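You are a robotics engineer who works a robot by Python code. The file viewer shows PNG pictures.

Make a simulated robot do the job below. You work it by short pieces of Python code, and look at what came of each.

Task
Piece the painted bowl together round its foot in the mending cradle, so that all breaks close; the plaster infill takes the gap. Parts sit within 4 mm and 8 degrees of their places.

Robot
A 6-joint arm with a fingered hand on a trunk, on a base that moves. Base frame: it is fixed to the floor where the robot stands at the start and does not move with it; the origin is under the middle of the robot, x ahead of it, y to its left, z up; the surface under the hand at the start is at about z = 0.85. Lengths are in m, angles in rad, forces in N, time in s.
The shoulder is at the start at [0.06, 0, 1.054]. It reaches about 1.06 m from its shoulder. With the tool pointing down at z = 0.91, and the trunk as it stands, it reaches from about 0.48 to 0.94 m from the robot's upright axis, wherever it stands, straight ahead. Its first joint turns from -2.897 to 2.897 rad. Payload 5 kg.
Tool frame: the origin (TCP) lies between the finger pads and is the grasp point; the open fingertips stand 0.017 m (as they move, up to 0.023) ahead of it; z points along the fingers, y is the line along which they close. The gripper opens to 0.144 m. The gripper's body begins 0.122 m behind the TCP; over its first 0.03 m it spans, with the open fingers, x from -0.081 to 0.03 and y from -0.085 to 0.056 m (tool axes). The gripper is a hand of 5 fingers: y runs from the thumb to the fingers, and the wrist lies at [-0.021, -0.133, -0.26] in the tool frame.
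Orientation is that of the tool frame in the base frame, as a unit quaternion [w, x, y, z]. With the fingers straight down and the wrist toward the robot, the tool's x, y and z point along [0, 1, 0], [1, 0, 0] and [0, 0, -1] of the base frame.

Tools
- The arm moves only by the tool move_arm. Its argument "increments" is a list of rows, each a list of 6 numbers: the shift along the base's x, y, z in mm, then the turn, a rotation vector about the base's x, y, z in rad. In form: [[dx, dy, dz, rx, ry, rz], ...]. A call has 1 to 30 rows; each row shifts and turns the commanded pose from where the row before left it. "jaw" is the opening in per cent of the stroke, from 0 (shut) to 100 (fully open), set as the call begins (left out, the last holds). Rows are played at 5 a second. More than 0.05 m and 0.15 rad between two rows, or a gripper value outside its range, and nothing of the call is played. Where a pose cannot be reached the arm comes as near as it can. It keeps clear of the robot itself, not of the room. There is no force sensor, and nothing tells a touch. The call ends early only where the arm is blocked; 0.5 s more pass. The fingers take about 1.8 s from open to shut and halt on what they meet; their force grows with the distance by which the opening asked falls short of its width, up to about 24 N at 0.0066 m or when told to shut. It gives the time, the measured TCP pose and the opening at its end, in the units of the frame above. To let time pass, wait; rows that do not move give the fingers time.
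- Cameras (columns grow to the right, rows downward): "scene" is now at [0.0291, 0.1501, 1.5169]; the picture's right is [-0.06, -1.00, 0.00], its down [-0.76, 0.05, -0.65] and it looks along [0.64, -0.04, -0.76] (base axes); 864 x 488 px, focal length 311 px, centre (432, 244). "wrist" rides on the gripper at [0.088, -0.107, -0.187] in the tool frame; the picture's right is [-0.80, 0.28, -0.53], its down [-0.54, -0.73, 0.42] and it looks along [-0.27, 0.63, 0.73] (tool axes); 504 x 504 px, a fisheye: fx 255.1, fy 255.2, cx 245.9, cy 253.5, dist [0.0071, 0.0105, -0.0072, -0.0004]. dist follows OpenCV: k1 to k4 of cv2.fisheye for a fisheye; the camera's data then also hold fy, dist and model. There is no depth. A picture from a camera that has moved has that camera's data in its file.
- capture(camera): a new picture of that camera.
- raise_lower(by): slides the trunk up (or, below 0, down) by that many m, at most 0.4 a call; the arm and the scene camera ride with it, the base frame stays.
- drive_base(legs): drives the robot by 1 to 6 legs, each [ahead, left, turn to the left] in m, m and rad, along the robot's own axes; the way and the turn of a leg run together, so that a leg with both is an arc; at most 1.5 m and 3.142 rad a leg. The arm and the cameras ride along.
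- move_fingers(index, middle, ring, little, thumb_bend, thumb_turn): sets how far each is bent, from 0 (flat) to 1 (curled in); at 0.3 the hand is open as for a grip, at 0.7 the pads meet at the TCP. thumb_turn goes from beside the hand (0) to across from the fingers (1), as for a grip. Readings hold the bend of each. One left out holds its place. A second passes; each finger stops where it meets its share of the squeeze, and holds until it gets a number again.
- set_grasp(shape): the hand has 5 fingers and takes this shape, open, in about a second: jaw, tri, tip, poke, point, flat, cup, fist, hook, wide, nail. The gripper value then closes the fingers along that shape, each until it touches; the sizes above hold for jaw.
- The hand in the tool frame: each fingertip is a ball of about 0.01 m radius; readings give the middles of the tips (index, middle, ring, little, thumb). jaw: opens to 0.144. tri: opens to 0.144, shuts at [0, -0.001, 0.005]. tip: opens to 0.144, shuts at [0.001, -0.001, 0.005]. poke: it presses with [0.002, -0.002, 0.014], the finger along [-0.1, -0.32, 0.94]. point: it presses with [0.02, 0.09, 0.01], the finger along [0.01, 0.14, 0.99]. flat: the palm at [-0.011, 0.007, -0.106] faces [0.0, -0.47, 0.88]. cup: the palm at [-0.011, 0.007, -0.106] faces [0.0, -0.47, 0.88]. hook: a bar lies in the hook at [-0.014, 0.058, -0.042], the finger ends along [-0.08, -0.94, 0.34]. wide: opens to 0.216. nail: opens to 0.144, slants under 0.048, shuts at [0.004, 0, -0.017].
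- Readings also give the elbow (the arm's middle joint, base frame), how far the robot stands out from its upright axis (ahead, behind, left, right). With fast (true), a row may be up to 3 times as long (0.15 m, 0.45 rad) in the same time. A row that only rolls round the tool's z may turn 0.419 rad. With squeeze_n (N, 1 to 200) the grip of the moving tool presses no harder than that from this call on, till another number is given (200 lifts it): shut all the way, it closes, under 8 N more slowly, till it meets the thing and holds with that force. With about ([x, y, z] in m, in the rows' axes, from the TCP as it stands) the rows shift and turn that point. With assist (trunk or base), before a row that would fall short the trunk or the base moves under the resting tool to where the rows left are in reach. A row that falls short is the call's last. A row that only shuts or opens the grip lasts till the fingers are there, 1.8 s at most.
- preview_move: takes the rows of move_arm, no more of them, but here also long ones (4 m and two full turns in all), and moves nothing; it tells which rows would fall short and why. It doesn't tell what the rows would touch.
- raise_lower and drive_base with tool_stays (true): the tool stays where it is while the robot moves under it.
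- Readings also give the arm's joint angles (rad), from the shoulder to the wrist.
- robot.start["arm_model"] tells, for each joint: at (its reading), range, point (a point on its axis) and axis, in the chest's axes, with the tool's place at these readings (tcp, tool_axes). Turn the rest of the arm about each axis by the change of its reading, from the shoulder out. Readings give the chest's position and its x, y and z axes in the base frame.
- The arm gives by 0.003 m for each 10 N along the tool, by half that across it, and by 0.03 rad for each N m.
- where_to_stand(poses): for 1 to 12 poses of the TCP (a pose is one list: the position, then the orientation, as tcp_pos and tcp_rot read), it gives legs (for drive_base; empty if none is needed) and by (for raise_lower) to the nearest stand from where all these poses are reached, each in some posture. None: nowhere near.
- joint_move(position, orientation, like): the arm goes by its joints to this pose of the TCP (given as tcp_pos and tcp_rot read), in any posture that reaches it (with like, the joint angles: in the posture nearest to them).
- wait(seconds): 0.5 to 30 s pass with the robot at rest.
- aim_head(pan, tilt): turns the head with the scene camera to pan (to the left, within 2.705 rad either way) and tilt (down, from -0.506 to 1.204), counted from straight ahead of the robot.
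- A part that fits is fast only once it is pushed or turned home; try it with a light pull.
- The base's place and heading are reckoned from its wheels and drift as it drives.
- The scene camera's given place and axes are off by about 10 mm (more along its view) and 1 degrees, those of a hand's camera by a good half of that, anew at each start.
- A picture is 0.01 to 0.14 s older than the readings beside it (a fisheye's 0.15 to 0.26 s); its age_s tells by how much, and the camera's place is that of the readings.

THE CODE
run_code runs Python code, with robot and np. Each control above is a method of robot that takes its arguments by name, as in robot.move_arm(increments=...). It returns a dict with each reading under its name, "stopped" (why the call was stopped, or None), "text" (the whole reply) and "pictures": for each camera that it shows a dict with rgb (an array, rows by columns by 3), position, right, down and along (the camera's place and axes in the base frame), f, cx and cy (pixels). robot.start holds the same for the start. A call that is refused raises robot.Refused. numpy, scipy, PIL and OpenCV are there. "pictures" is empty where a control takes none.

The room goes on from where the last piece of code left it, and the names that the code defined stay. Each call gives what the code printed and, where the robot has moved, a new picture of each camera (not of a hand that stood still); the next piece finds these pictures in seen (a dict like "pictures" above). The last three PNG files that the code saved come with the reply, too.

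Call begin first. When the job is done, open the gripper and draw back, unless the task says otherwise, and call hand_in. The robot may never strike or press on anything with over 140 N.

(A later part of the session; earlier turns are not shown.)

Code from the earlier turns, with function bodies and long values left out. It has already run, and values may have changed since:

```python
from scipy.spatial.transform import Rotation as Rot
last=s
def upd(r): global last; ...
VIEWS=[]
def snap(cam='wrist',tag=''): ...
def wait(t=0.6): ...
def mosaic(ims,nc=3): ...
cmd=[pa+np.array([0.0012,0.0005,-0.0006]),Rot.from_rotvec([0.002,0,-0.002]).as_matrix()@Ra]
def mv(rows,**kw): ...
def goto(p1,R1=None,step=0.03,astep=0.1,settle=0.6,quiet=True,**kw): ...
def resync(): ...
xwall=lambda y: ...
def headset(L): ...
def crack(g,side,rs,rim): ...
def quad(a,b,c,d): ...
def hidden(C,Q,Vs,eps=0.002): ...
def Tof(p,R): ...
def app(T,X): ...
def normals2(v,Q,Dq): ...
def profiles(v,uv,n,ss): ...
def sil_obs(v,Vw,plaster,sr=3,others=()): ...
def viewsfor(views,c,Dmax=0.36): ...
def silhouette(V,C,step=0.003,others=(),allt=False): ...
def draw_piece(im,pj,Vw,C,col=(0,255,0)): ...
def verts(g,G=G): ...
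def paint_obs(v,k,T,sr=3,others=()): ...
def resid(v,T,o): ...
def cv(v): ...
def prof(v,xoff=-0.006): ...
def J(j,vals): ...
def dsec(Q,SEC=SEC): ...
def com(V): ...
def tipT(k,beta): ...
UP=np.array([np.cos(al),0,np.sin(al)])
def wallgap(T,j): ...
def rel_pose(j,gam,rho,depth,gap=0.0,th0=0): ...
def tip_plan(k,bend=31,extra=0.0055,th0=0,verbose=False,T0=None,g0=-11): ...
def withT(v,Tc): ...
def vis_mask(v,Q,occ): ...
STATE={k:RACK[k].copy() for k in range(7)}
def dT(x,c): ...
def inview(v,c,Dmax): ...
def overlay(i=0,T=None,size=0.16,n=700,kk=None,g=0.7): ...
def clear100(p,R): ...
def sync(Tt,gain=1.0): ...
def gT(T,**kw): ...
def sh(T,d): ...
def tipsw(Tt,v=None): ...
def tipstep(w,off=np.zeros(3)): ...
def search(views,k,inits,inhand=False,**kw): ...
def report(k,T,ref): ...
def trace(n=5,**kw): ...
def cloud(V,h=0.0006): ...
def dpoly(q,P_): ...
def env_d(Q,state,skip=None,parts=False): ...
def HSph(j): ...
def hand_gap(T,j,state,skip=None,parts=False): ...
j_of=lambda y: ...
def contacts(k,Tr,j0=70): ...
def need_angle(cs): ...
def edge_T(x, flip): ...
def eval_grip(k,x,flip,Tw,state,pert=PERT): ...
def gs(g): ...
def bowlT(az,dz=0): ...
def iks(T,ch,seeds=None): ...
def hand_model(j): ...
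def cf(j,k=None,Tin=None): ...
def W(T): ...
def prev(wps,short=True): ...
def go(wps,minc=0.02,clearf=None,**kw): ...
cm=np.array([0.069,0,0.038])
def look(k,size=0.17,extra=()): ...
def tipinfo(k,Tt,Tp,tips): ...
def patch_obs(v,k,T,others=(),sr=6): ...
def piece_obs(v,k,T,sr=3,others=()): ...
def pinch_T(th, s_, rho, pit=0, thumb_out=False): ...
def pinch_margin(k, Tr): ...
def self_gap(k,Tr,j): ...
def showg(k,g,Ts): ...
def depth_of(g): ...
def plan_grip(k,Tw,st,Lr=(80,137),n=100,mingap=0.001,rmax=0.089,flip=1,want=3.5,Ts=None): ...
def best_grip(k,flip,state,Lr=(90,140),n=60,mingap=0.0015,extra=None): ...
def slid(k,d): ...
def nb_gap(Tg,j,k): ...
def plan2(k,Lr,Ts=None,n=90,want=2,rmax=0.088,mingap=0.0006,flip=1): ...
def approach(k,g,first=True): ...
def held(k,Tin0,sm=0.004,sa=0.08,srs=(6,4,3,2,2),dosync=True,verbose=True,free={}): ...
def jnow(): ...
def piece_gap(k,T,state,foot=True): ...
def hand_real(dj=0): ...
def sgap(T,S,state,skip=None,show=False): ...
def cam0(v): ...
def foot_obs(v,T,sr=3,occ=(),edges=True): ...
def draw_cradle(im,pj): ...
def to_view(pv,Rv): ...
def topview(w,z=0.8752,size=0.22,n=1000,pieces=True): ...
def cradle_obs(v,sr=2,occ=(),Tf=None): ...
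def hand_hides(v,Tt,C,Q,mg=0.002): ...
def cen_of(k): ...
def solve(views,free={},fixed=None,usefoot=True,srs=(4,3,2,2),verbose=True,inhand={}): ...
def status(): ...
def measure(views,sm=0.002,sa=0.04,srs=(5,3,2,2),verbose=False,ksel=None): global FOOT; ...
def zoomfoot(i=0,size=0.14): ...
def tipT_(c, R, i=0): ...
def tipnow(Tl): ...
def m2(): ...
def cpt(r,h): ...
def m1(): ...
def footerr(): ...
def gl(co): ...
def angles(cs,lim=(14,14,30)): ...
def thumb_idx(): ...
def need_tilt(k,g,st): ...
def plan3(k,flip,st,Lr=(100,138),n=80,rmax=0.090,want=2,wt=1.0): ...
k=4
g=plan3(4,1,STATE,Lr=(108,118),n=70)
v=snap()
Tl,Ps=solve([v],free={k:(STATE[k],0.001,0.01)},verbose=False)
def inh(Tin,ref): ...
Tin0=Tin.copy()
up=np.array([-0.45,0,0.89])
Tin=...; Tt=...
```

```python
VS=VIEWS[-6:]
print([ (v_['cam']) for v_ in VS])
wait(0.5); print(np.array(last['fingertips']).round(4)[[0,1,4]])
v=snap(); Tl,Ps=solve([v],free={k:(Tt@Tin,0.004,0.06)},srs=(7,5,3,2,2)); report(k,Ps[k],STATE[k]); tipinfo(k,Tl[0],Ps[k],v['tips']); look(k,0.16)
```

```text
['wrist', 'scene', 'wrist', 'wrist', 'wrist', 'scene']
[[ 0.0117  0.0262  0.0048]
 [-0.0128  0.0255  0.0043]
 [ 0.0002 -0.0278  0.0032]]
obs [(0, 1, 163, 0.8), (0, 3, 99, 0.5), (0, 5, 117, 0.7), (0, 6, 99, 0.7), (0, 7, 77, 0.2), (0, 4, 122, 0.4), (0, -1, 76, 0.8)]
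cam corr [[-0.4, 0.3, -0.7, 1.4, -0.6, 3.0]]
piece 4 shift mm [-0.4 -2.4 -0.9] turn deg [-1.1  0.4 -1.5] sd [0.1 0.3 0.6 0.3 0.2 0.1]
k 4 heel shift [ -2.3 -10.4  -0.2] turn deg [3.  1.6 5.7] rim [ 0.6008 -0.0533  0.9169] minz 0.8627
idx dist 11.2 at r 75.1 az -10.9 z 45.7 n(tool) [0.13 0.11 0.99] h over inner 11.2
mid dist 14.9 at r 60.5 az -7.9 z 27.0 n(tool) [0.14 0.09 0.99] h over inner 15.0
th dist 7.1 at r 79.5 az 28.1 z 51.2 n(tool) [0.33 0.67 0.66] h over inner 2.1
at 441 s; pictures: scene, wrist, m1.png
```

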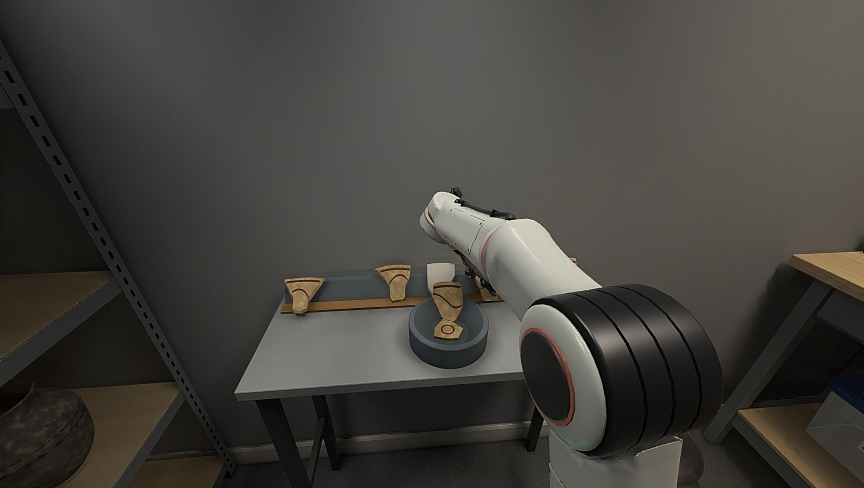

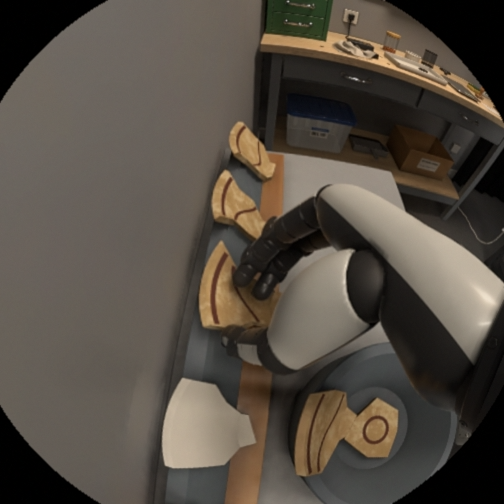

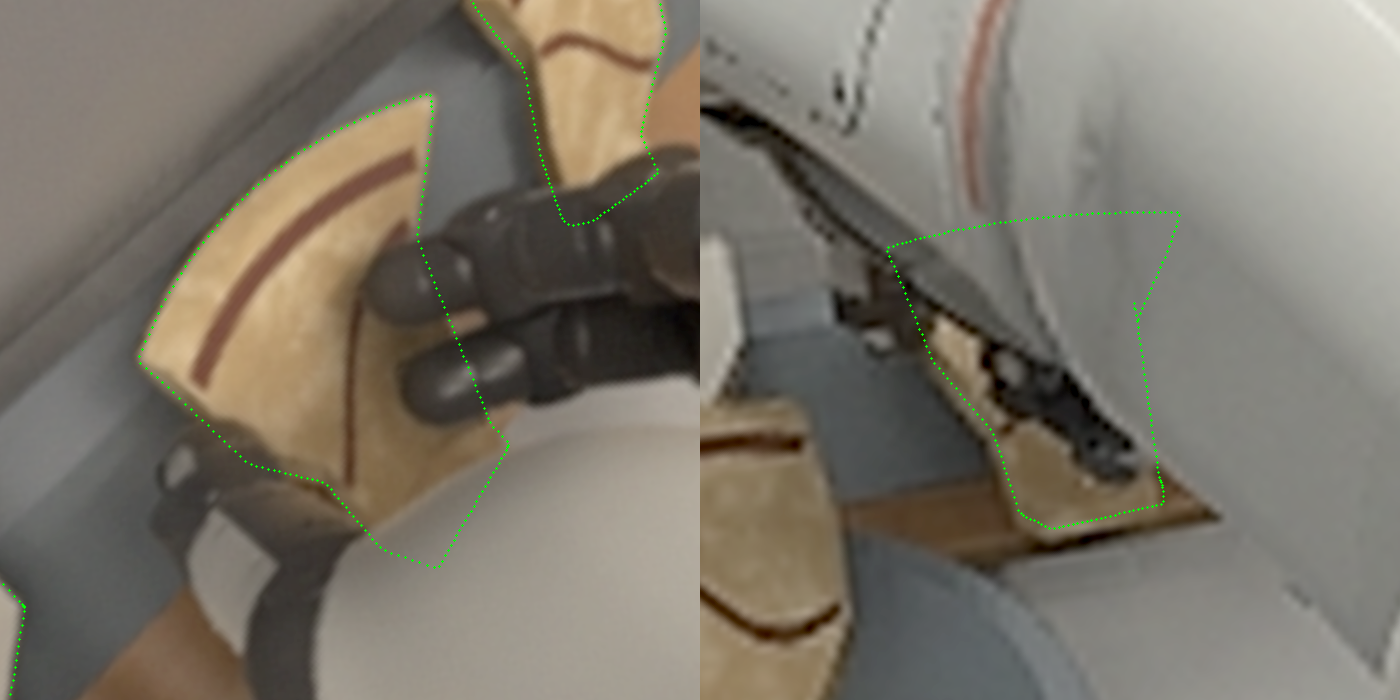

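```python
b_=-cmd[1][:,2]*1000
mv([[*map(float,b_*0.004),0,0,0]]*2+[[*map(float,b_*0.008),0,0,0]]*3,jaw=45); wait(0.6)
v=snap(); Tl,Ps=solve([v],free={k:(Ps[k],0.004,0.06)},srs=(7,5,3,2,2)); report(k,Ps[k],STATE[k]); Told4=STATE[k].copy(); STATE[k]=Ps[k]; sync(Tl[0]); look(k,0.16)
wv=[v_ for v_ in VIEWS if v_['cam']=='wrist']
seq=wv[-7:-2]; Ti=np.linalg.inv(g['Tr']); ims=[]
for v_ in seq:
    Tl_,Ps_=solve([v_],inhand={k:(Ti,0.004,0.08)},srs=(6,4,3,2,2),verbose=False); Ti=Ps_[k]; print('tips',np.round(v_['tips'],4)[[0,1,4]].tolist()); tipinfo(k,Tl_[0],solve.Tw[0][k],v_['tips'])
    ims.append(overlay(0,app(Tl_[0],np.array([0,0.035,0.005])),0.07,500,kk=[k],g=0.45))
mosaic(ims,3).save('m2.png')
```

```text
obs [(0, 1, 164, 0.8), (0, 2, 1, 1.1), (0, 3, 83, 0.6), (0, 5, 119, 0.6), (0, 6, 116, 0.5), (0, 7, 78, 0.1), (0, 4, 138, 0.4), (0, -1, 102, 0.6)]
cam corr [[-1.0, -0.2, -1.2, 0.3, -0.1, 2.5]]
piece 4 shift mm [-0.  -0.1 -0.3] turn deg [-3.5 -0.1 -3.2] sd [0.1 0.2 0.5 0.3 0.3 0.1]
k 4 heel shift [ -2.1 -10.7  -0.5] turn deg [0.3 1.4 1.8] rim [ 0.6007 -0.0542  0.9167] minz 0.8628
sync [-0.8  0.4 -0.5] [-0.  0.  0.]
tips [[0.012, 0.0486, 0.0065], [-0.0127, 0.0498, 0.0055], [-0.0001, -0.0505, 0.0047]]
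idx dist 14.2 at r 81.9 az -23.5 z 46.0 n(tool) [ 0.37 -0.92 -0.14] h over inner -11.4
mid dist 15.6 at r 61.1 az -24.4 z 22.9 n(tool) [-0.06 -0.98  0.2 ] h over inner -7.4
th dist 16.7 at r 83.8 az 27.4 z 51.4 n(tool) [0.37 0.92 0.09] h over inner -7.5
tips [[0.0113, 0.0413, 0.0061], [-0.0125, 0.0412, 0.0063], [0.0003, -0.0452, 0.004]]
idx dist 11.4 at r 80.4 az -22.8 z 44.2 n(tool) [ 0.35 -0.93 -0.07] h over inner -9.3
mid dist 9.7 at r 61.1 az -24.4 z 22.9 n(tool) [-0.09 -0.98  0.2 ] h over inner -5.4
th dist 7.6 at r 82.8 az 27.6 z 51.9 n(tool) [0.41 0.9  0.11] h over inner -3.7
tips [[0.0118, 0.0398, 0.0061], [-0.0135, 0.0392, 0.0053], [-0.0006, -0.0416, 0.0042]]
idx dist 10.0 at r 81.6 az -23.4 z 45.7 n(tool) [ 0.48 -0.65  0.59] h over inner -0.8
mid dist 9.2 at r 59.5 az -24.7 z 25.6 n(tool) [ 0.01 -0.75  0.66] h over inner 3.5
th dist 6.7 at r 82.1 az 27.7 z 48.8 n(tool) [0.38 0.9  0.21] h over inner -5.0
tips [[0.0113, 0.037, 0.0063], [-0.0123, 0.0383, 0.0058], [0.0007, -0.0409, 0.0054]]
idx dist 7.8 at r 74.9 az -21.7 z 45.3 n(tool) [ 0.02 -0.76  0.65] h over inner 3.4
mid dist 9.6 at r 60.5 az -24.5 z 26.9 n(tool) [ 0.04 -0.54  0.84] h over inner 6.2
th dist 7.0 at r 83.1 az 27.5 z 49.0 n(tool) [0.37 0.89 0.26] h over inner -5.6
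tips [[0.0129, 0.0291, 0.005], [-0.0131, 0.0288, 0.0052], [0.0001, -0.032, 0.0042]]
idx dist 10.5 at r 75.5 az -15.2 z 46.2 n(tool) [0.15 0.11 0.98] h over inner 10.5
mid dist 13.9 at r 59.8 az -13.5 z 26.1 n(tool) [0.16 0.11 0.98] h over inner 13.9
th dist 7.3 at r 80.0 az 28.1 z 52.0 n(tool) [0.4  0.87 0.29] h over inner -1.2
at 443 s; pictures: scene, wrist, m1.png, m2.png
```

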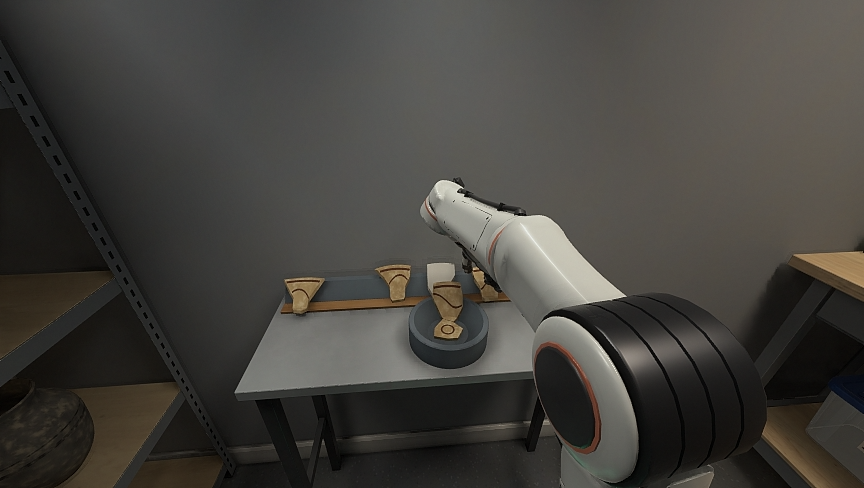

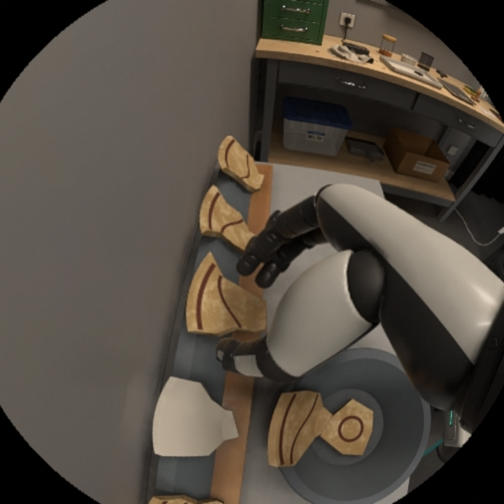

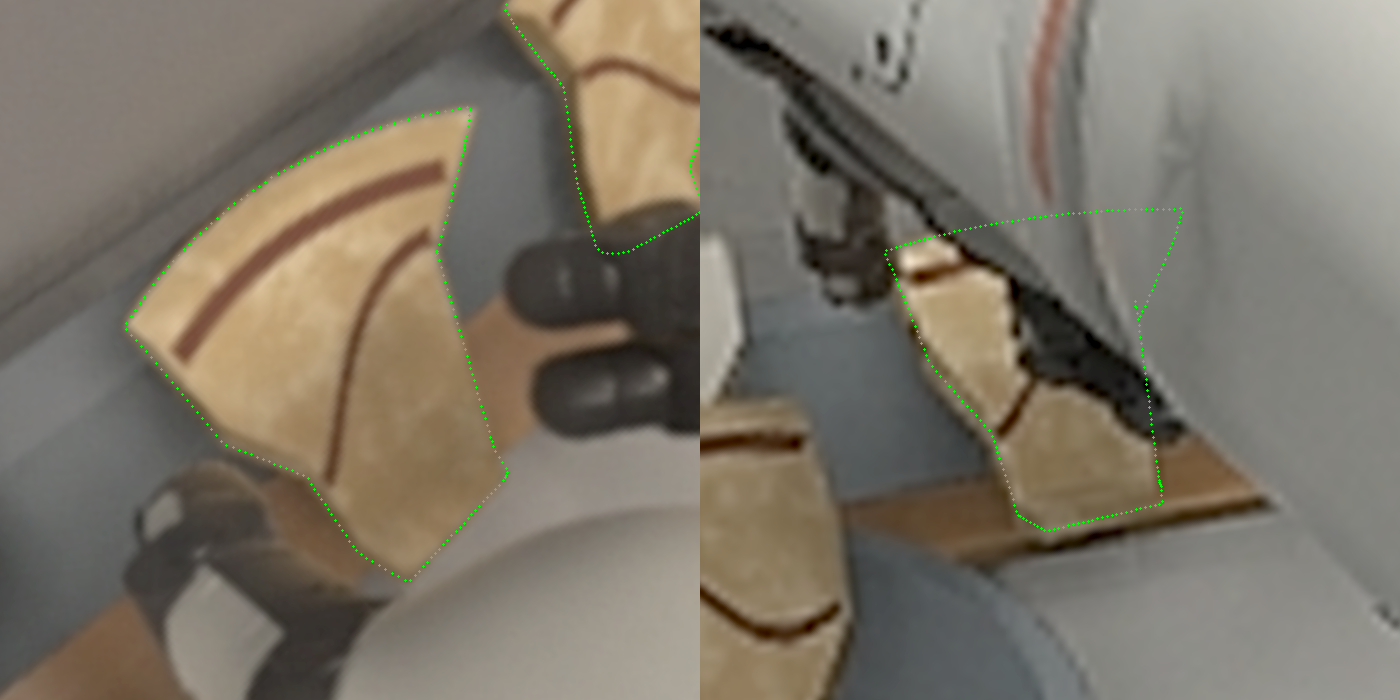

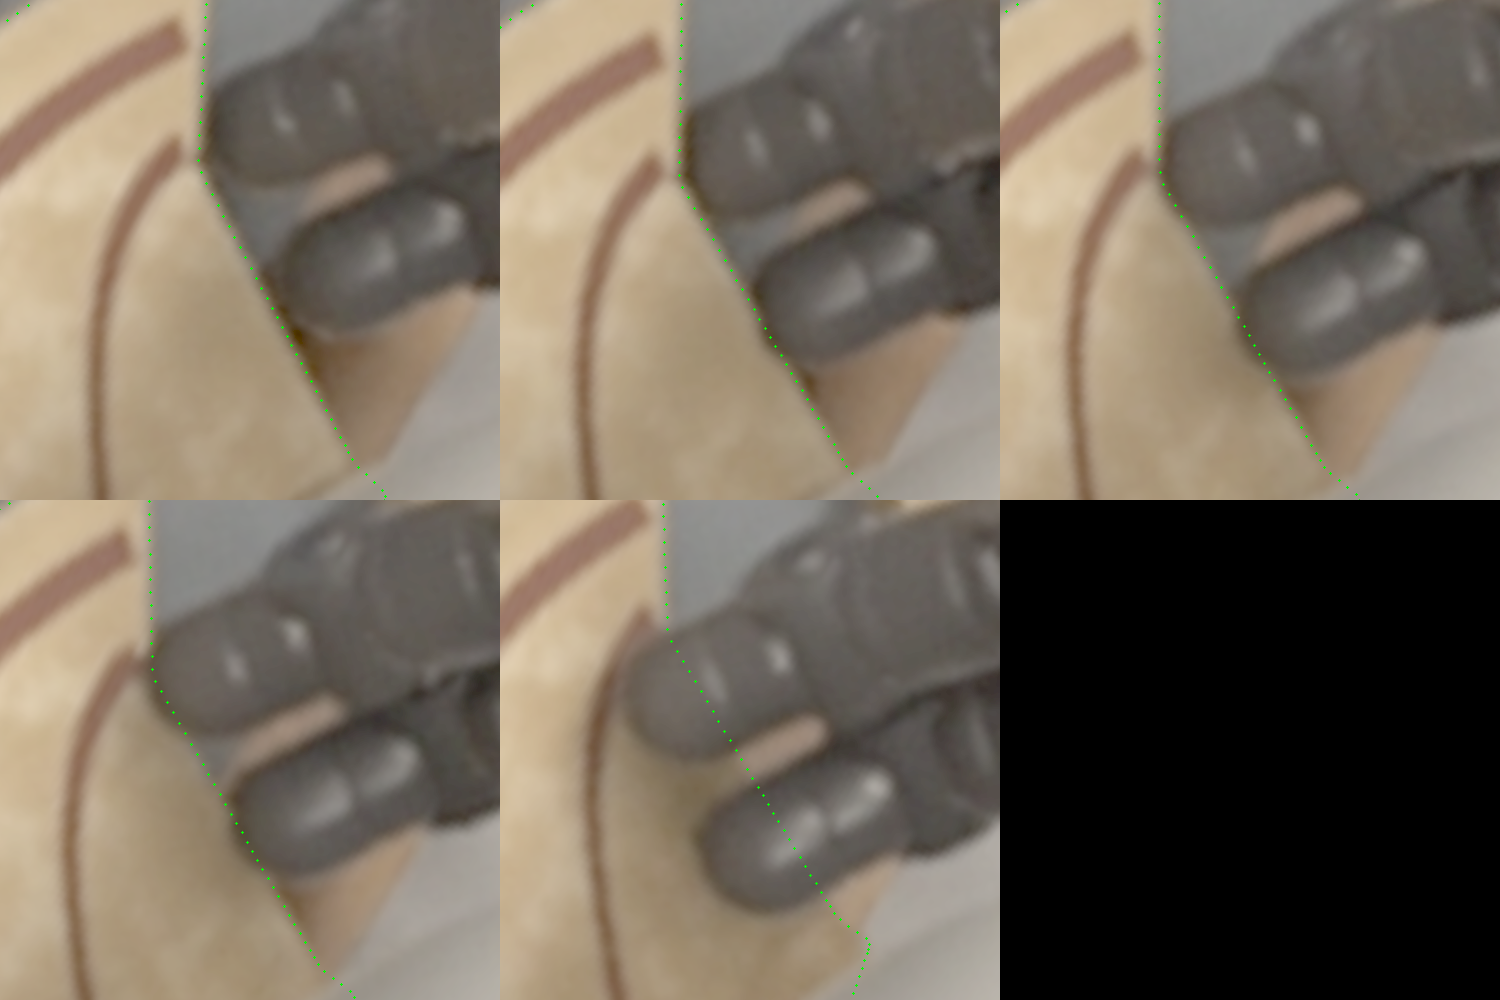

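```python
for i,v_ in enumerate(VIEWS):
    if v_['cam']=='wrist' and v_.get('tips') is not None and i>len(VIEWS)-170:
        t_=np.array(v_['tips'])
        if t_[0,1]>0.03 and t_[2,2]<-0.05 and v_['tp'][1]>0.0: print(i,v_['tp'].round(3),(t_[[0,1,4]]*1000).round(1).tolist())
```

```text
65 [0.555 0.314 0.944] [[13.1, 50.8, 4.8], [-12.5, 51.4, 6.0], [0.8, -51.9, 4.5]]
66 [0.569 0.316 0.933] [[13.1, 50.8, 4.8], [-12.5, 51.4, 6.0], [0.8, -51.9, 4.5]]
68 [0.577 0.316 0.928] [[13.1, 50.8, 4.8], [-12.5, 51.4, 6.0], [0.8, -51.9, 4.5]]
69 [0.578 0.317 0.924] [[13.1, 50.8, 4.8], [-12.5, 51.4, 6.0], [0.8, -51.9, 4.5]]
70 [0.575 0.318 0.925] [[12.1, 31.5, 4.8], [-12.5, 40.6, 5.6], [1.5, -38.8, 4.1]]
77 [0.579 0.322 0.93 ] [[11.9, 49.7, 5.0], [-12.2, 50.7, 4.5], [0.1, -52.7, 4.8]]
78 [0.554 0.324 0.953] [[11.9, 49.7, 5.0], [-12.2, 50.7, 4.5], [0.1, -52.7, 4.8]]
79 [0.515 0.324 1.   ] [[11.9, 49.7, 5.0], [-12.2, 50.7, 4.5], [0.1, -52.7, 4.8]]
80 [0.545 0.315 0.93 ] [[11.6, 51.7, 4.7], [-12.2, 50.7, 4.5], [1.1, -52.7, 3.4]]
81 [0.558 0.313 0.922] [[11.6, 51.7, 4.7], [-12.2, 50.7, 4.5], [1.1, -52.7, 3.4]]
82 [0.565 0.316 0.912] [[11.6, 51.7, 4.7], [-12.2, 50.7, 4.5], [1.1, -52.7, 3.4]]
83 [0.566 0.314 0.912] [[11.6, 51.7, 4.7], [-12.2, 50.7, 4.5], [1.1, -52.7, 3.4]]
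84 [0.568 0.315 0.911] [[11.6, 51.7, 4.7], [-12.2, 50.7, 4.5], [1.1, -52.7, 3.4]]
85 [0.568 0.315 0.911] [[11.9, 42.5, 4.2], [-12.1, 44.8, 5.6], [0.3, -46.0, 4.2]]
86 [0.561 0.315 0.922] [[12.3, 36.8, 5.5], [-12.5, 43.4, 6.0], [0.3, -42.0, 3.8]]
87 [0.556 0.314 0.926] [[12.3, 36.8, 5.5], [-12.5, 43.4, 6.0], [0.3, -42.0, 3.8]]
88 [0.555 0.316 0.929] [[12.3, 36.8, 5.5], [-12.4, 42.5, 5.8], [0.3, -42.0, 3.8]]
89 [0.466 0.076 0.98 ] [[12.3, 36.8, 5.5], [-12.4, 42.5, 5.8], [1.4, -42.2, 4.7]]
90 [0.466 0.078 0.951] [[12.3, 36.8, 5.5], [-12.4, 42.5, 5.8], [0.1, -41.1, 3.4]]
92 [0.466 0.078 0.951] [[12.3, 36.8, 5.5], [-12.4, 42.5, 5.8], [0.1, -41.1, 3.4]]
93 [0.466 0.077 0.936] [[12.3, 36.8, 5.5], [-12.4, 42.5, 5.8], [0.1, -41.1, 3.4]]
94 [0.465 0.077 0.934] [[12.3, 36.8, 5.5], [-12.4, 42.5, 5.8], [0.1, -41.1, 3.4]]
95 [0.465 0.079 0.928] [[12.3, 36.8, 5.5], [-12.4, 42.5, 5.8], [0.2, -40.3, 4.5]]
96 [0.465 0.079 0.928] [[12.0, 46.8, 4.9], [-12.2, 48.5, 5.4], [0.4, -48.1, 3.8]]
at 443 s; pictures: none, as the robot has not moved
```

```python
Ti=np.linalg.inv(edge_T(np.array([118.1,6.9,-3.2,4.1,-1,2.8]),1)); ims=[]
Ssave=dict(STATE); STATE[4]=Told4
for i in (84,85,86,88,89,95):
    v_=VIEWS[i]; Ti=search([v_],1,[Ti,Ti@dT(np.r_[0.002,0,-0.002,0.07,0,0.09],cm),Ti@dT(np.r_[0.002,0,-0.002,-0.07,0,-0.09],cm)],inhand=True)
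    Tl_,Ps_=solve([v_],inhand={1:(Ti,0.004,0.08)},srs=(3,2,2),verbose=False); Ti=Ps_[1]; print(i); tipinfo(1,Tl_[0],solve.Tw[0][1],v_['tips'])
    ims.append(overlay(0,app(Tl_[0],np.array([0,0.035,0.005])),0.07,500,kk=[1],g=0.45))
STATE.update(Ssave)
mosaic(ims,3).save('m2.png')
```

```text
score 137
84
idx dist 14.8 at r 82.6 az -23.7 z 55.4 n(tool) [-0.13 -0.99  0.08] h over inner -3.9
mid dist 13.7 at r 70.6 az -29.2 z 39.9 n(tool) [ 0.08 -0.99  0.09] h over inner -4.5
th dist 16.6 at r 77.5 az 30.5 z 45.3 n(tool) [-0.05  1.    0.04] h over inner -9.5
score 126
85
idx dist 9.2 at r 83.6 az -23.2 z 56.6 n(tool) [-0.15 -0.93  0.32] h over inner 0.2
mid dist 9.9 at r 70.8 az -29.1 z 40.2 n(tool) [ 0.04 -1.    0.02] h over inner -3.7
th dist 7.5 at r 78.5 az 30.0 z 46.9 n(tool) [-0.11  0.99 -0.05] h over inner -5.6
score 111
86
idx dist 9.4 at r 85.9 az -22.1 z 59.5 n(tool) [-0.03  0.05  1.  ] h over inner 9.3
mid dist 9.2 at r 71.8 az -28.7 z 41.5 n(tool) [-0.01 -0.59  0.81] h over inner 5.7
th dist 7.6 at r 78.9 az 29.8 z 45.6 n(tool) [-0.15  0.99  0.07] h over inner -6.6
score 112
88
idx dist 9.8 at r 85.9 az -22.1 z 59.5 n(tool) [-0.04  0.02  1.  ] h over inner 9.7
mid dist 9.5 at r 72.2 az -28.6 z 41.9 n(tool) [ 0.03 -0.48  0.88] h over inner 6.9
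th dist 7.6 at r 79.2 az 29.6 z 46.4 n(tool) [-0.13  0.99  0.06] h over inner -6.5
score 80
89
idx dist 10.6 at r 85.9 az -22.1 z 59.5 n(tool) [-0.04  0.01  1.  ] h over inner 10.5
mid dist 9.7 at r 71.8 az -28.7 z 41.5 n(tool) [-0.03 -0.47  0.88] h over inner 7.1
th dist 7.9 at r 80.5 az 29.0 z 46.4 n(tool) [-0.14  0.99  0.08] h over inner -7.5
score 90
95
idx dist 10.6 at r 85.6 az -22.2 z 59.1 n(tool) [-0.09  0.05  0.99] h over inner 10.5
mid dist 9.4 at r 71.8 az -28.7 z 41.5 n(tool) [-0.02 -0.49  0.87] h over inner 6.8
th dist 5.8 at r 79.5 az 29.5 z 44.4 n(tool) [-0.13  0.99  0.08] h over inner -7.1
at 443 s; pictures: m2.png
```

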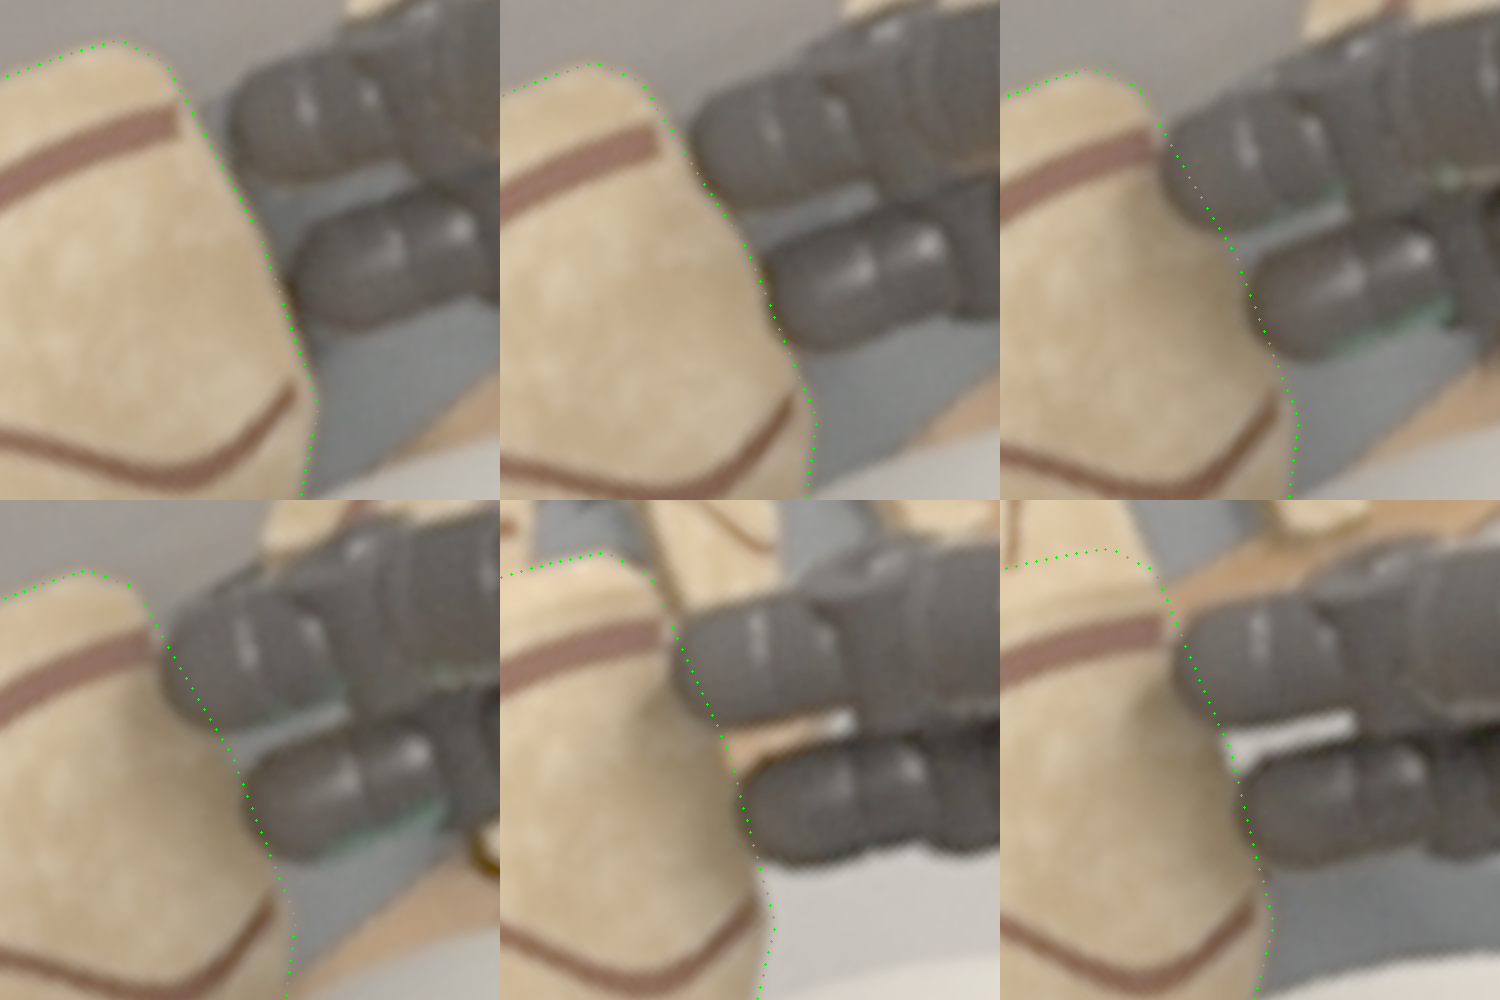

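```python
def plan4(k,flip,st,Lr=(100,138),n=80,rmax=0.090,want=2.5,wt=1.0,x0=None,lim=(20,20,30),extra=None):
    def ex(g):
        g['A']=angles(g['cs'],lim); g['tilt']=need_tilt(k,g,{}) ; S=HSph(g['jo']); d=env_d(app(st[k]@g['Tr'],S[:,:3]),st,k,True); nb=min((v_-S[:,3]).min() for m,v_ in d.items() if m!='rack')
        c2=contacts(k,sh(g['Tr'],-g['Tr'][:3,2]*0.003)); g['nz']=np.array([(g['Tr'][:3,:3].T@c[1])[2] for c in c2]) if c2 else np.ones(3)
        g['nz0']=np.array([(g['Tr'][:3,:3].T@c[1])[2] for c in g['cs']])
        return 6000*max(0,max(np.hypot(*c[0][:2]) for c in g['cs'])-rmax)+3*np.maximum(0,want-depth_of(g)).max()+10*max(0,3-1000*nb)+wt*g['tilt']-0.5*g['ang']+10*(g['A']/lim).max()-0.12*abs(g['x'][0]-113)+25*np.maximum(g['nz'],0).sum()+(extra(g) if extra else 0)
    g=best_grip(k,flip,st,n=n,Lr=Lr,extra=ex,mingap=0.0005)
    print(k,gs(g),'A',g['A'].round(0),'tilt',g['tilt'],'depth',depth_of(g).round(1),'nz',g['nz0'].round(2),g['nz'].round(2),'r',[round(np.hypot(*c[0][:2])*1000) for c in g['cs']],hand_gap(st[k]@g['Tr'],g['jo'],st,k,True),'cost %.1f'%g['c']); return g
gA=plan4(4,1,STATE,Lr=(100,118),n=90); gB=plan4(4,1,STATE,Lr=(100,118),n=90); gC=plan4(4,1,STATE,Lr=(80,100),n=70,wt=0.3)
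```

```text
4 flip 1 x [109.5   2.1  14.3   0.1   2.9   6. ] ang 23/25 gap 0.7 jc 49 dy -3.4 A [14. 14. 23.] tilt 0 depth [4.4 4.2 2.2] nz [0.06 0.08 0.16] [0.2  0.17 0.15] r [79, 61, 83] {'table': 16.2, 'rack': 0.9, 'cradle': 30.0, 3: 17.8, 5: 19.4} cost 37.1
4 flip 1 x [108.9   2.5  13.9   6.2   2.2   6.1] ang 26/26 gap 0.5 jc 49 dy -3.0 A [16. 14. 26.] tilt 0 depth [5.1 2.7 3.3] nz [0.06 0.2  0.1 ] [0.2  0.2  0.11] r [75, 60, 82] {'table': 17.2, 'rack': 0.8, 3: 17.6, 5: 18.9} cost 37.5
4 flip 1 x [87.6  0.3 -4.6  0.8 -2.9 -1.5] ang 11/13 gap 1.1 jc 36 dy 4.8 A [11.  8.  9.] tilt 30 depth [3.4 3.5 3.4] nz [0.08 0.09 0.16] [0.09 0.08 0.14] r [69, 54, 59] {'table': 13.9, 'rack': 1.9, 'cradle': 16.7, 1: 11.5, 5: 24.8} cost 32.1
at 443 s; pictures: none, as the robot has not moved
```

```python
g=gA; mv([[0]*6]*2,jaw=float(g['jo'])); wait(0.8); print(jnow(),g['jo'])
Tg=approach(k,g)
v=snap(); Tl,Ps=solve([v],free={k:(STATE[k],0.001,0.01)},verbose=False); tipinfo(k,Tl[0],Ps[k],v['tips'])
Tin=np.linalg.inv(Tl[0])@Ps[k]; Tin0=Tin.copy()
r_=mv([[0]*6],jaw=0,squeeze_n=4); print(r_['time'],np.array(last['fingertips']).round(4)[[0,1,4]].tolist())
for it in range(4):
    wait(0.7); Tt,Tin=held(k,Tin,dosync=False,verbose=False); print(last['time'],last['gripper_width']); inh(Tin,Tin0)
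tipinfo(k,Tt,Tt@Tin,last['fingertips']); report(k,Tt@Tin,STATE[k]); look(k,0.13)
```

```text
55.56192660550459 56.161700597083986
sync [ 0.3 -0.6 -0.3] [ 3. -4. -0.]
sync [-0.6  0.4  0.5] [-3.  0. -1.]
sync [0.3 0.8 0.4] [-3.  1. -1.]
off (tool axes) [-0.4  0.9  1.1]
sync [ 0.2 -0.7 -1.3] [ 5.  1. -1.]
off (tool axes) [ 0.3 -0.1 -0.2]
sync [ 0.1 -0.   0.4] [ 5.  1. -1.]
idx dist 17.6 at r 80.2 az -22.7 z 43.8 n(tool) [ 0.35 -0.93  0.03] h over inner -11.3
mid dist 13.9 at r 60.4 az -24.5 z 18.4 n(tool) [-0.14 -0.99  0.02] h over inner -11.2
th dist 16.9 at r 85.2 az 27.2 z 51.7 n(tool) [0.4  0.9  0.15] h over inner -8.3
452.6 [[0.0125, 0.0401, 0.005], [-0.0126, 0.0439, 0.0059], [0.0002, -0.0447, 0.0042]]
453.3 0.0637
  in-hand change: centre [ 0.4  1.9 -0.4] deg [-0.8  0.2  0.7] [[0.0125, 0.0401, 0.005], [-0.0126, 0.0439, 0.0059], [0.0006, -0.0432, 0.0037]]
454.0 0.0637
  in-hand change: centre [ 0.3  1.9 -0.3] deg [-0.7  0.2  0.8] [[0.0125, 0.0401, 0.005], [-0.0126, 0.0439, 0.0059], [0.0006, -0.0432, 0.0037]]
454.7 0.0635
  in-hand change: centre [ 0.3  1.9 -0.3] deg [-0.7  0.2  0.8] [[0.0125, 0.0401, 0.005], [-0.0126, 0.0439, 0.0059], [0.0006, -0.0432, 0.0037]]
455.4 0.0635
  in-hand change: centre [ 0.2  2.  -0.1] deg [-0.5  0.2  0.9] [[0.0125, 0.0401, 0.005], [-0.0126, 0.0439, 0.0059], [0.0006, -0.0432, 0.0037]]
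idx dist 10.2 at r 79.2 az -22.2 z 42.6 n(tool) [ 0.35 -0.92  0.19] h over inner -6.8
mid dist 10.0 at r 60.5 az -24.5 z 18.6 n(tool) [-0.17 -0.98  0.12] h over inner -8.3
th dist 7.3 at r 82.1 az 27.7 z 50.6 n(tool) [0.4  0.9  0.17] h over inner -3.9
k 4 heel shift [-0.3  0.6 -0.2] turn deg [-0.7  0.2  0.7] rim [ 0.6005 -0.0521  0.9164] minz 0.8627
at 455 s; pictures: scene, wrist, m1.png
```

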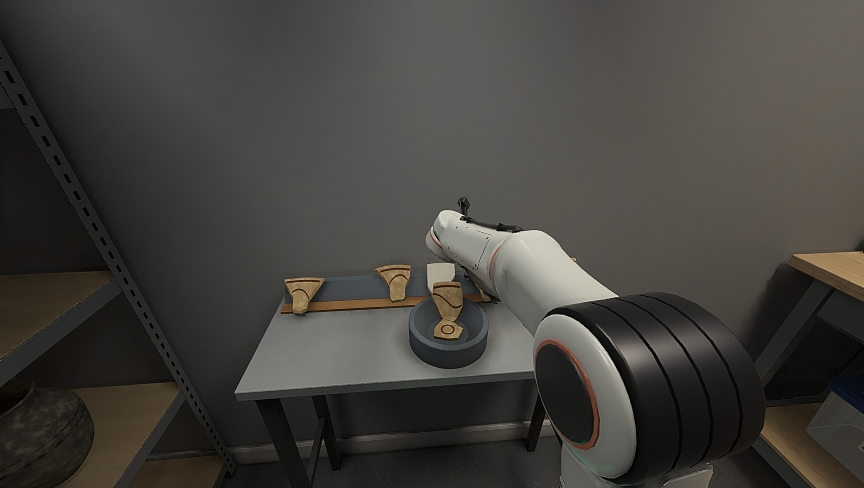

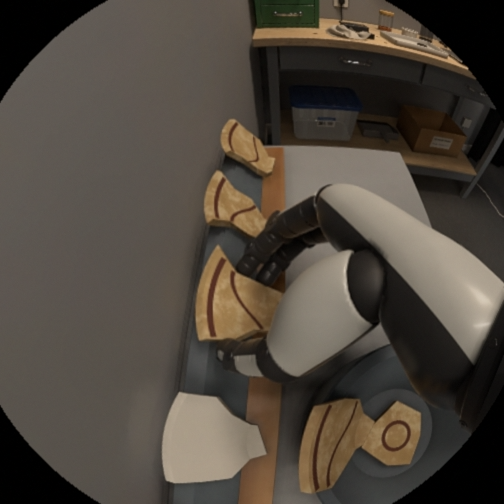

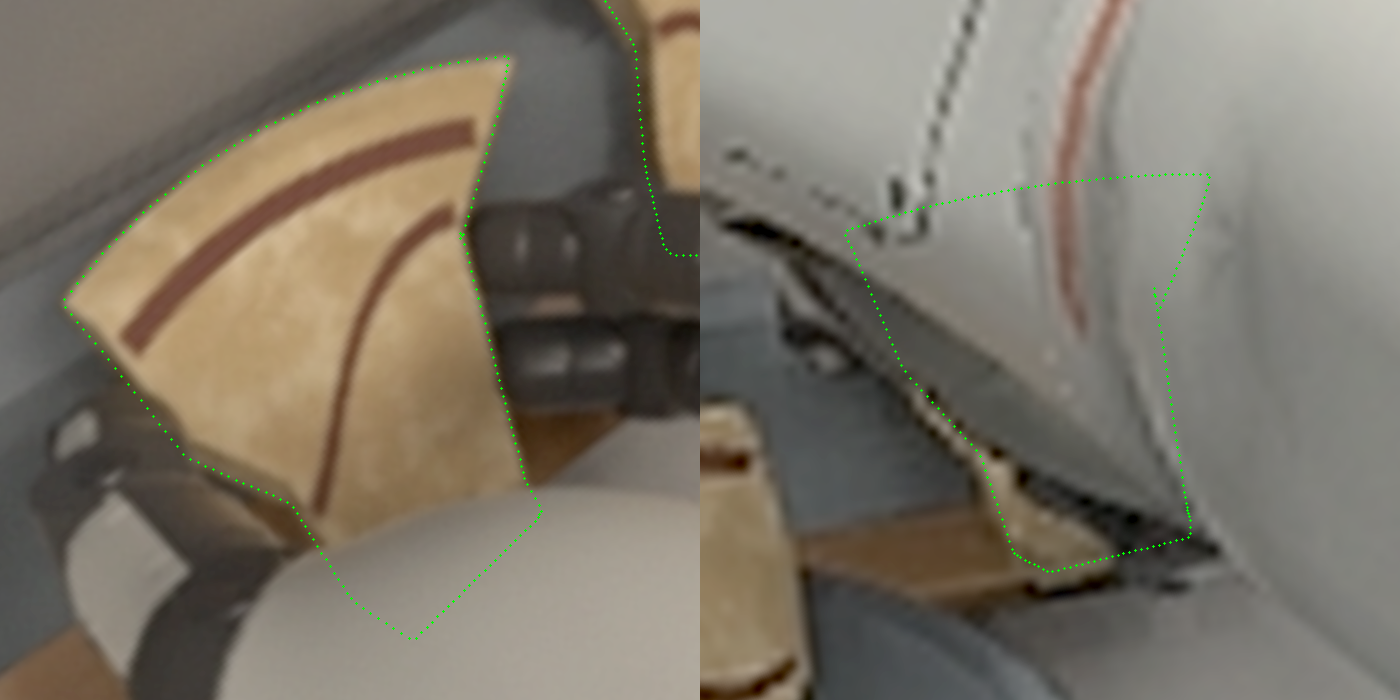

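```python
Tin0=Tin.copy(); up=np.array([-0.45,0,0.89])
def rollof(Tin,ref): return np.degrees(Rot.from_matrix((np.linalg.inv(ref)@Tin)[:3,:3]).as_rotvec()@UP)
for d in (0.0015,0.0015):
    goto(cmd[0]+up*d,step=0.002); Tt,Tin=held(k,Tin,dosync=False,verbose=False); inh(Tin,Tin0); report(k,Tt@Tin,STATE[k]); print('tool',(Tt[:3,3]*1000).round(1),last['gripper_width'])
    if abs(rollof(Tin,Tin0))>2: break
tipinfo(k,Tt,Tt@Tin,last['fingertips'])
```

```text
in-hand change: centre [ 0.4 -0.1 -0.2] deg [ 0.4  1.3 -0.1] [[0.0125, 0.0401, 0.005], [-0.0126, 0.0439, 0.0059], [0.001, -0.0435, 0.0056]]
k 4 heel shift [-1.2  1.4  1. ] turn deg [-0.2  1.5  0.6] rim [ 0.6012 -0.0519  0.9162] minz 0.8641
tool [557.  -48.1 900.4] 0.0631
  in-hand change: centre [ 0.8 -0.4 -0.8] deg [1.4 3.4 0.3] [[0.0124, 0.0402, 0.0058], [-0.0126, 0.0439, 0.0059], [0.001, -0.0435, 0.0056]]
k 4 heel shift [-3.4  1.1  2. ] turn deg [0.7 3.6 1. ] rim [ 0.6012 -0.0529  0.915 ] minz 0.8655
tool [555.9 -48.5 901.3] 0.0629
idx dist 9.8 at r 79.5 az -22.3 z 42.9 n(tool) [ 0.37 -0.88  0.31] h over inner -5.7
mid dist 9.9 at r 60.8 az -24.4 z 19.0 n(tool) [-0.17 -0.98  0.14] h over inner -8.0
th dist 8.1 at r 82.8 az 27.6 z 49.7 n(tool) [0.38 0.91 0.19] h over inner -5.2
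at 458 s; pictures: scene, wrist
```

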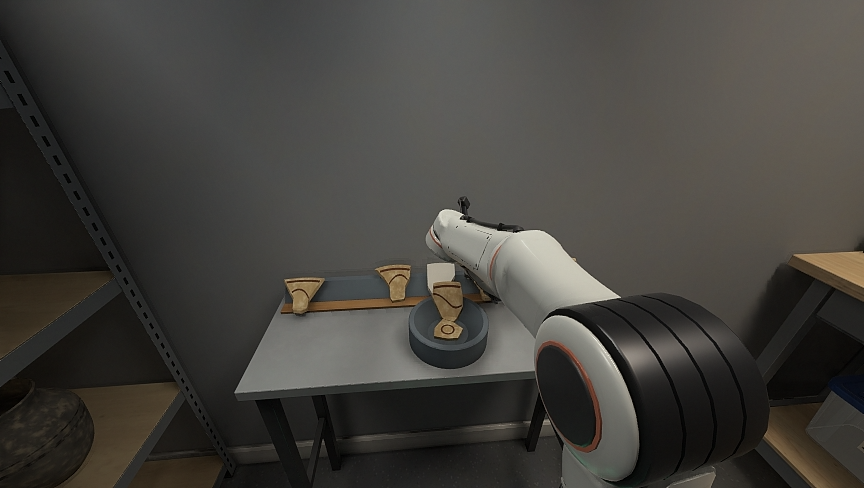

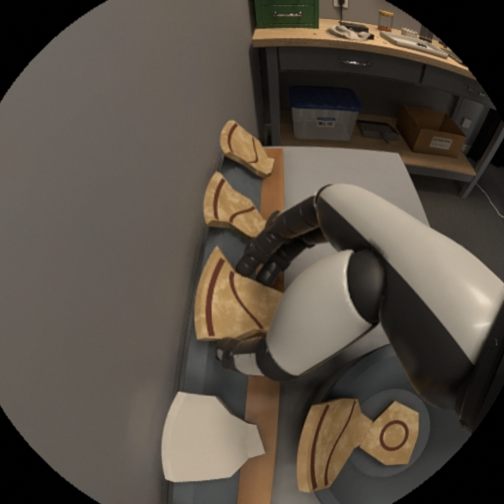

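```python
goto(cmd[0]-up*0.003,step=0.002); Tt,Tin=held(k,Tin,dosync=False,verbose=False); inh(Tin,Tin0); report(k,Tt@Tin,STATE[k]); print(last['bend'],last['gripper_width'])
mv([[0]*6]*2,squeeze_n=9); wait(1.2); Tt,Tin=held(k,Tin,dosync=False,verbose=False); inh(Tin,Tin0); report(k,Tt@Tin,STATE[k]); print(last['bend'],last['gripper_width'])
tipinfo(k,Tt,Tt@Tin,last['fingertips']); print(last['text'])
```

```text
in-hand change: centre [ 0.7 -0.2 -0.4] deg [ 1.4 -0.1 -0.4] [[0.0122, 0.0396, 0.0063], [-0.0126, 0.0429, 0.0058], [0.001, -0.0435, 0.0056]]
k 4 heel shift [ 0.1  1.5 -0. ] turn deg [0.7 0.1 0.3] rim [ 0.6009 -0.0532  0.9166] minz 0.8627
[0.53, 0.52, 1.0, 1.0, 0.53, 1.0] 0.0628
  in-hand change: centre [ 0.6 -0.1 -0.3] deg [ 1.7 -0.2 -0.2] [[0.0131, 0.0393, 0.005], [-0.0123, 0.0422, 0.006], [0.0005, -0.0423, 0.0033]]
k 4 heel shift [ 0.2  1.6 -0.1] turn deg [1.  0.1 0.6] rim [ 0.601  -0.0533  0.9165] minz 0.8626
[0.54, 0.52, 1.0, 1.0, 0.53, 1.0] 0.0615
idx dist 9.0 at r 79.7 az -22.5 z 43.3 n(tool) [ 0.36 -0.87  0.33] h over inner -5.2
mid dist 9.0 at r 60.8 az -24.4 z 20.3 n(tool) [-0.12 -0.98  0.17] h over inner -6.6
th dist 7.2 at r 80.7 az 27.9 z 49.5 n(tool) [0.37 0.92 0.16] h over inner -3.6
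time: 460.7
tcp_pos: [0.5585, -0.0477, 0.9009]
tcp_rot: [-0.066, 0.936, -0.118, 0.325]
gripper_width: 0.0615
shape: tri
bend: [0.54, 0.52, 1.0, 1.0, 0.53, 1.0]
fingertips: [[0.0131, 0.0393, 0.005], [-0.0123, 0.0422, 0.006], [-0.0349, -0.006, -0.0932], [-0.0526, -0.0067, -0.1], [0.0005, -0.0423, 0.0033]]
joint angles: [-0.147, 0.162, 0.0, 1.742, -1.101, 1.182, 2.211]
elbow: [0.0063, 0.0142, 1.2141]
trunk travel left (down, up): [-0.285, 0.305]
robot x, y, heading: [-0.1503, 0.0026, -0.0]
stands out: [0.735, 0.319, 0.319, 0.319]
chest position: [-0.1471, 0.0019, 0.8735]
chest axes: [[1.0, 0.001, -0.0008], [-0.001, 1.0, -0.0005], [0.0008, 0.0005, 1.0]]
head pan, tilt: [-0.08, 0.499]
at 461 s; pictures: scene, wrist
```

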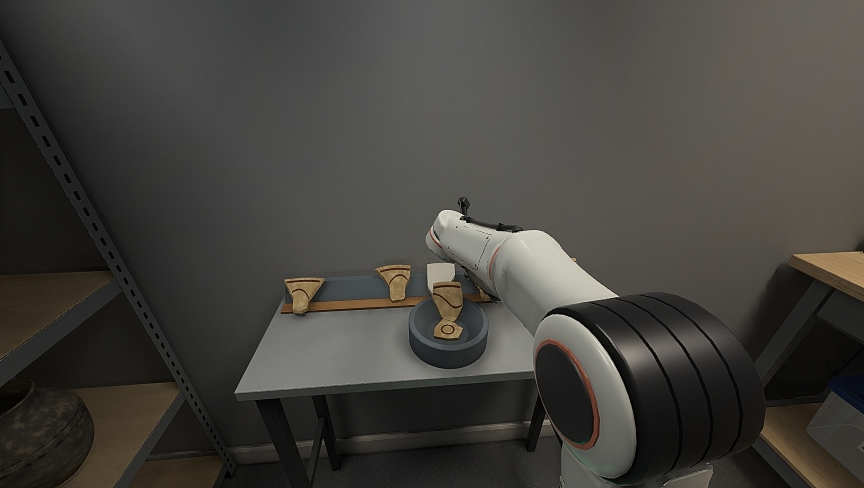

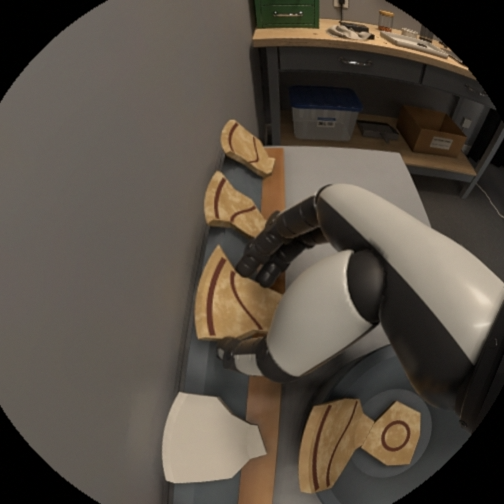

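```python
Tin0=Tin.copy()
def angof(Tin,ref): return np.degrees(Rot.from_matrix((np.linalg.inv(ref)@Tin)[:3,:3]).magnitude())
for d in (0.0015,0.0015,0.002,0.002):
    goto(cmd[0]+up*d,step=0.002); Tt,Tin=held(k,Tin,dosync=False,verbose=False); inh(Tin,Tin0); report(k,Tt@Tin,STATE[k]); print('tool',(Tt[:3,3]*1000).round(1),last['gripper_width'])
    if angof(Tin,Tin0)>3: break
tipinfo(k,Tt,Tt@Tin,last['fingertips'])
```

```text
in-hand change: centre [ 0.3 -0.  -0.3] deg [ 0.1  0.1 -0.1] [[0.0131, 0.0393, 0.005], [-0.0123, 0.0422, 0.006], [0.0005, -0.0423, 0.0033]]
k 4 heel shift [ 0.1  1.3 -0.3] turn deg [1.2 0.1 0.5] rim [ 0.6009 -0.0538  0.9162] minz 0.8624
tool [556.9 -49.2 900.1] 0.0615
  in-hand change: centre [ 0.3 -0.1 -0.3] deg [ 0.  -0.5 -0.1] [[0.0131, 0.0393, 0.005], [-0.0123, 0.0422, 0.006], [0.0005, -0.0423, 0.0033]]
k 4 heel shift [-0.5  2.4  1. ] turn deg [ 1.1 -0.5  0.5] rim [ 0.6    -0.0526  0.9184] minz 0.8639
tool [556.2 -48.  901.9] 0.0614
  in-hand change: centre [ 0.3 -0.1 -0.3] deg [ 0.1 -0.5 -0.1] [[0.0131, 0.0393, 0.005], [-0.0123, 0.0422, 0.006], [0.0005, -0.0423, 0.0033]]
k 4 heel shift [-2.2  2.5  2.8] turn deg [ 1.1 -0.5  0.5] rim [ 0.5988 -0.0526  0.9206] minz 0.866
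tool [555.  -47.9 904. ] 0.0614
  in-hand change: centre [ 0.3 -0.1 -0.3] deg [ 0.1 -0.5 -0.1] [[0.0131, 0.0393, 0.005], [-0.0123, 0.0422, 0.006], [0.0005, -0.0423, 0.0033]]
k 4 heel shift [-3.9  2.5  4.5] turn deg [ 1.1 -0.5  0.5] rim [ 0.5976 -0.0526  0.9226] minz 0.868
tool [553.7 -47.9 906.1] 0.0614
idx dist 8.9 at r 80.2 az -22.7 z 43.8 n(tool) [ 0.44 -0.83  0.35] h over inner -4.8
mid dist 8.9 at r 60.4 az -24.5 z 21.0 n(tool) [-0.11 -0.98  0.16] h over inner -5.9
th dist 7.4 at r 80.7 az 27.9 z 49.9 n(tool) [0.39 0.9  0.18] h over inner -3.3
at 465 s; pictures: scene, wrist
```

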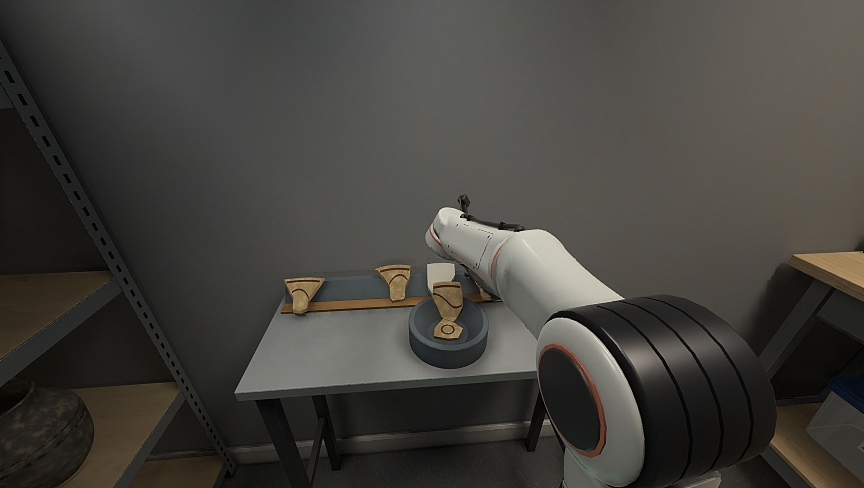

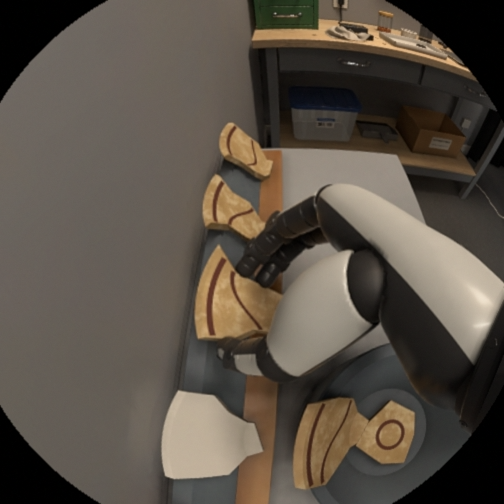

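```python
Tin0=Tin.copy(); print(last['bend'])
upd(robot.move_fingers(middle=0.47)); wait(0.6); Tt,Tin=held(k,Tin,dosync=False,verbose=False); inh(Tin,Tin0); report(k,Tt@Tin,STATE[k]); print(last['bend'],last['gripper_width'])
wait(1.5); Tt,Tin=held(k,Tin,dosync=False,verbose=False); inh(Tin,Tin0); report(k,Tt@Tin,STATE[k])
tipinfo(k,Tt,Tt@Tin,last['fingertips']); look(k,0.13)
```

```text
[0.54, 0.52, 1.0, 1.0, 0.53, 1.0]
  in-hand change: centre [ 0.4 -3.  -1.1] deg [-0.6 -0.2  1.3] [[0.0132, 0.0417, 0.0058], [-0.0106, 0.0507, 0.0053], [0.0004, -0.0392, 0.0037]]
k 4 heel shift [-3.3 -1.5  3.2] turn deg [ 0.5 -0.7  1.8] rim [ 0.5977 -0.0545  0.9214] minz 0.8667
[0.52, 0.47, 1.0, 1.0, 0.54, 1.0] 0.067
  in-hand change: centre [ 0.5 -3.1 -1.2] deg [-0.7 -0.2  1.3] [[0.0132, 0.0417, 0.0058], [-0.0106, 0.0507, 0.0053], [0.0004, -0.0392, 0.0037]]
k 4 heel shift [-3.2 -1.5  3.1] turn deg [ 0.5 -0.7  1.8] rim [ 0.5977 -0.0545  0.9213] minz 0.8665
idx dist 9.0 at r 79.5 az -22.3 z 42.9 n(tool) [ 0.37 -0.82  0.44] h over inner -3.9
mid dist 14.3 at r 59.5 az -24.7 z 21.6 n(tool) [-0.14 -0.98  0.17] h over inner -6.4
th dist 7.2 at r 81.0 az 27.9 z 50.7 n(tool) [0.41 0.89 0.18] h over inner -3.1
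at 468 s; pictures: scene, wrist, m1.png
```

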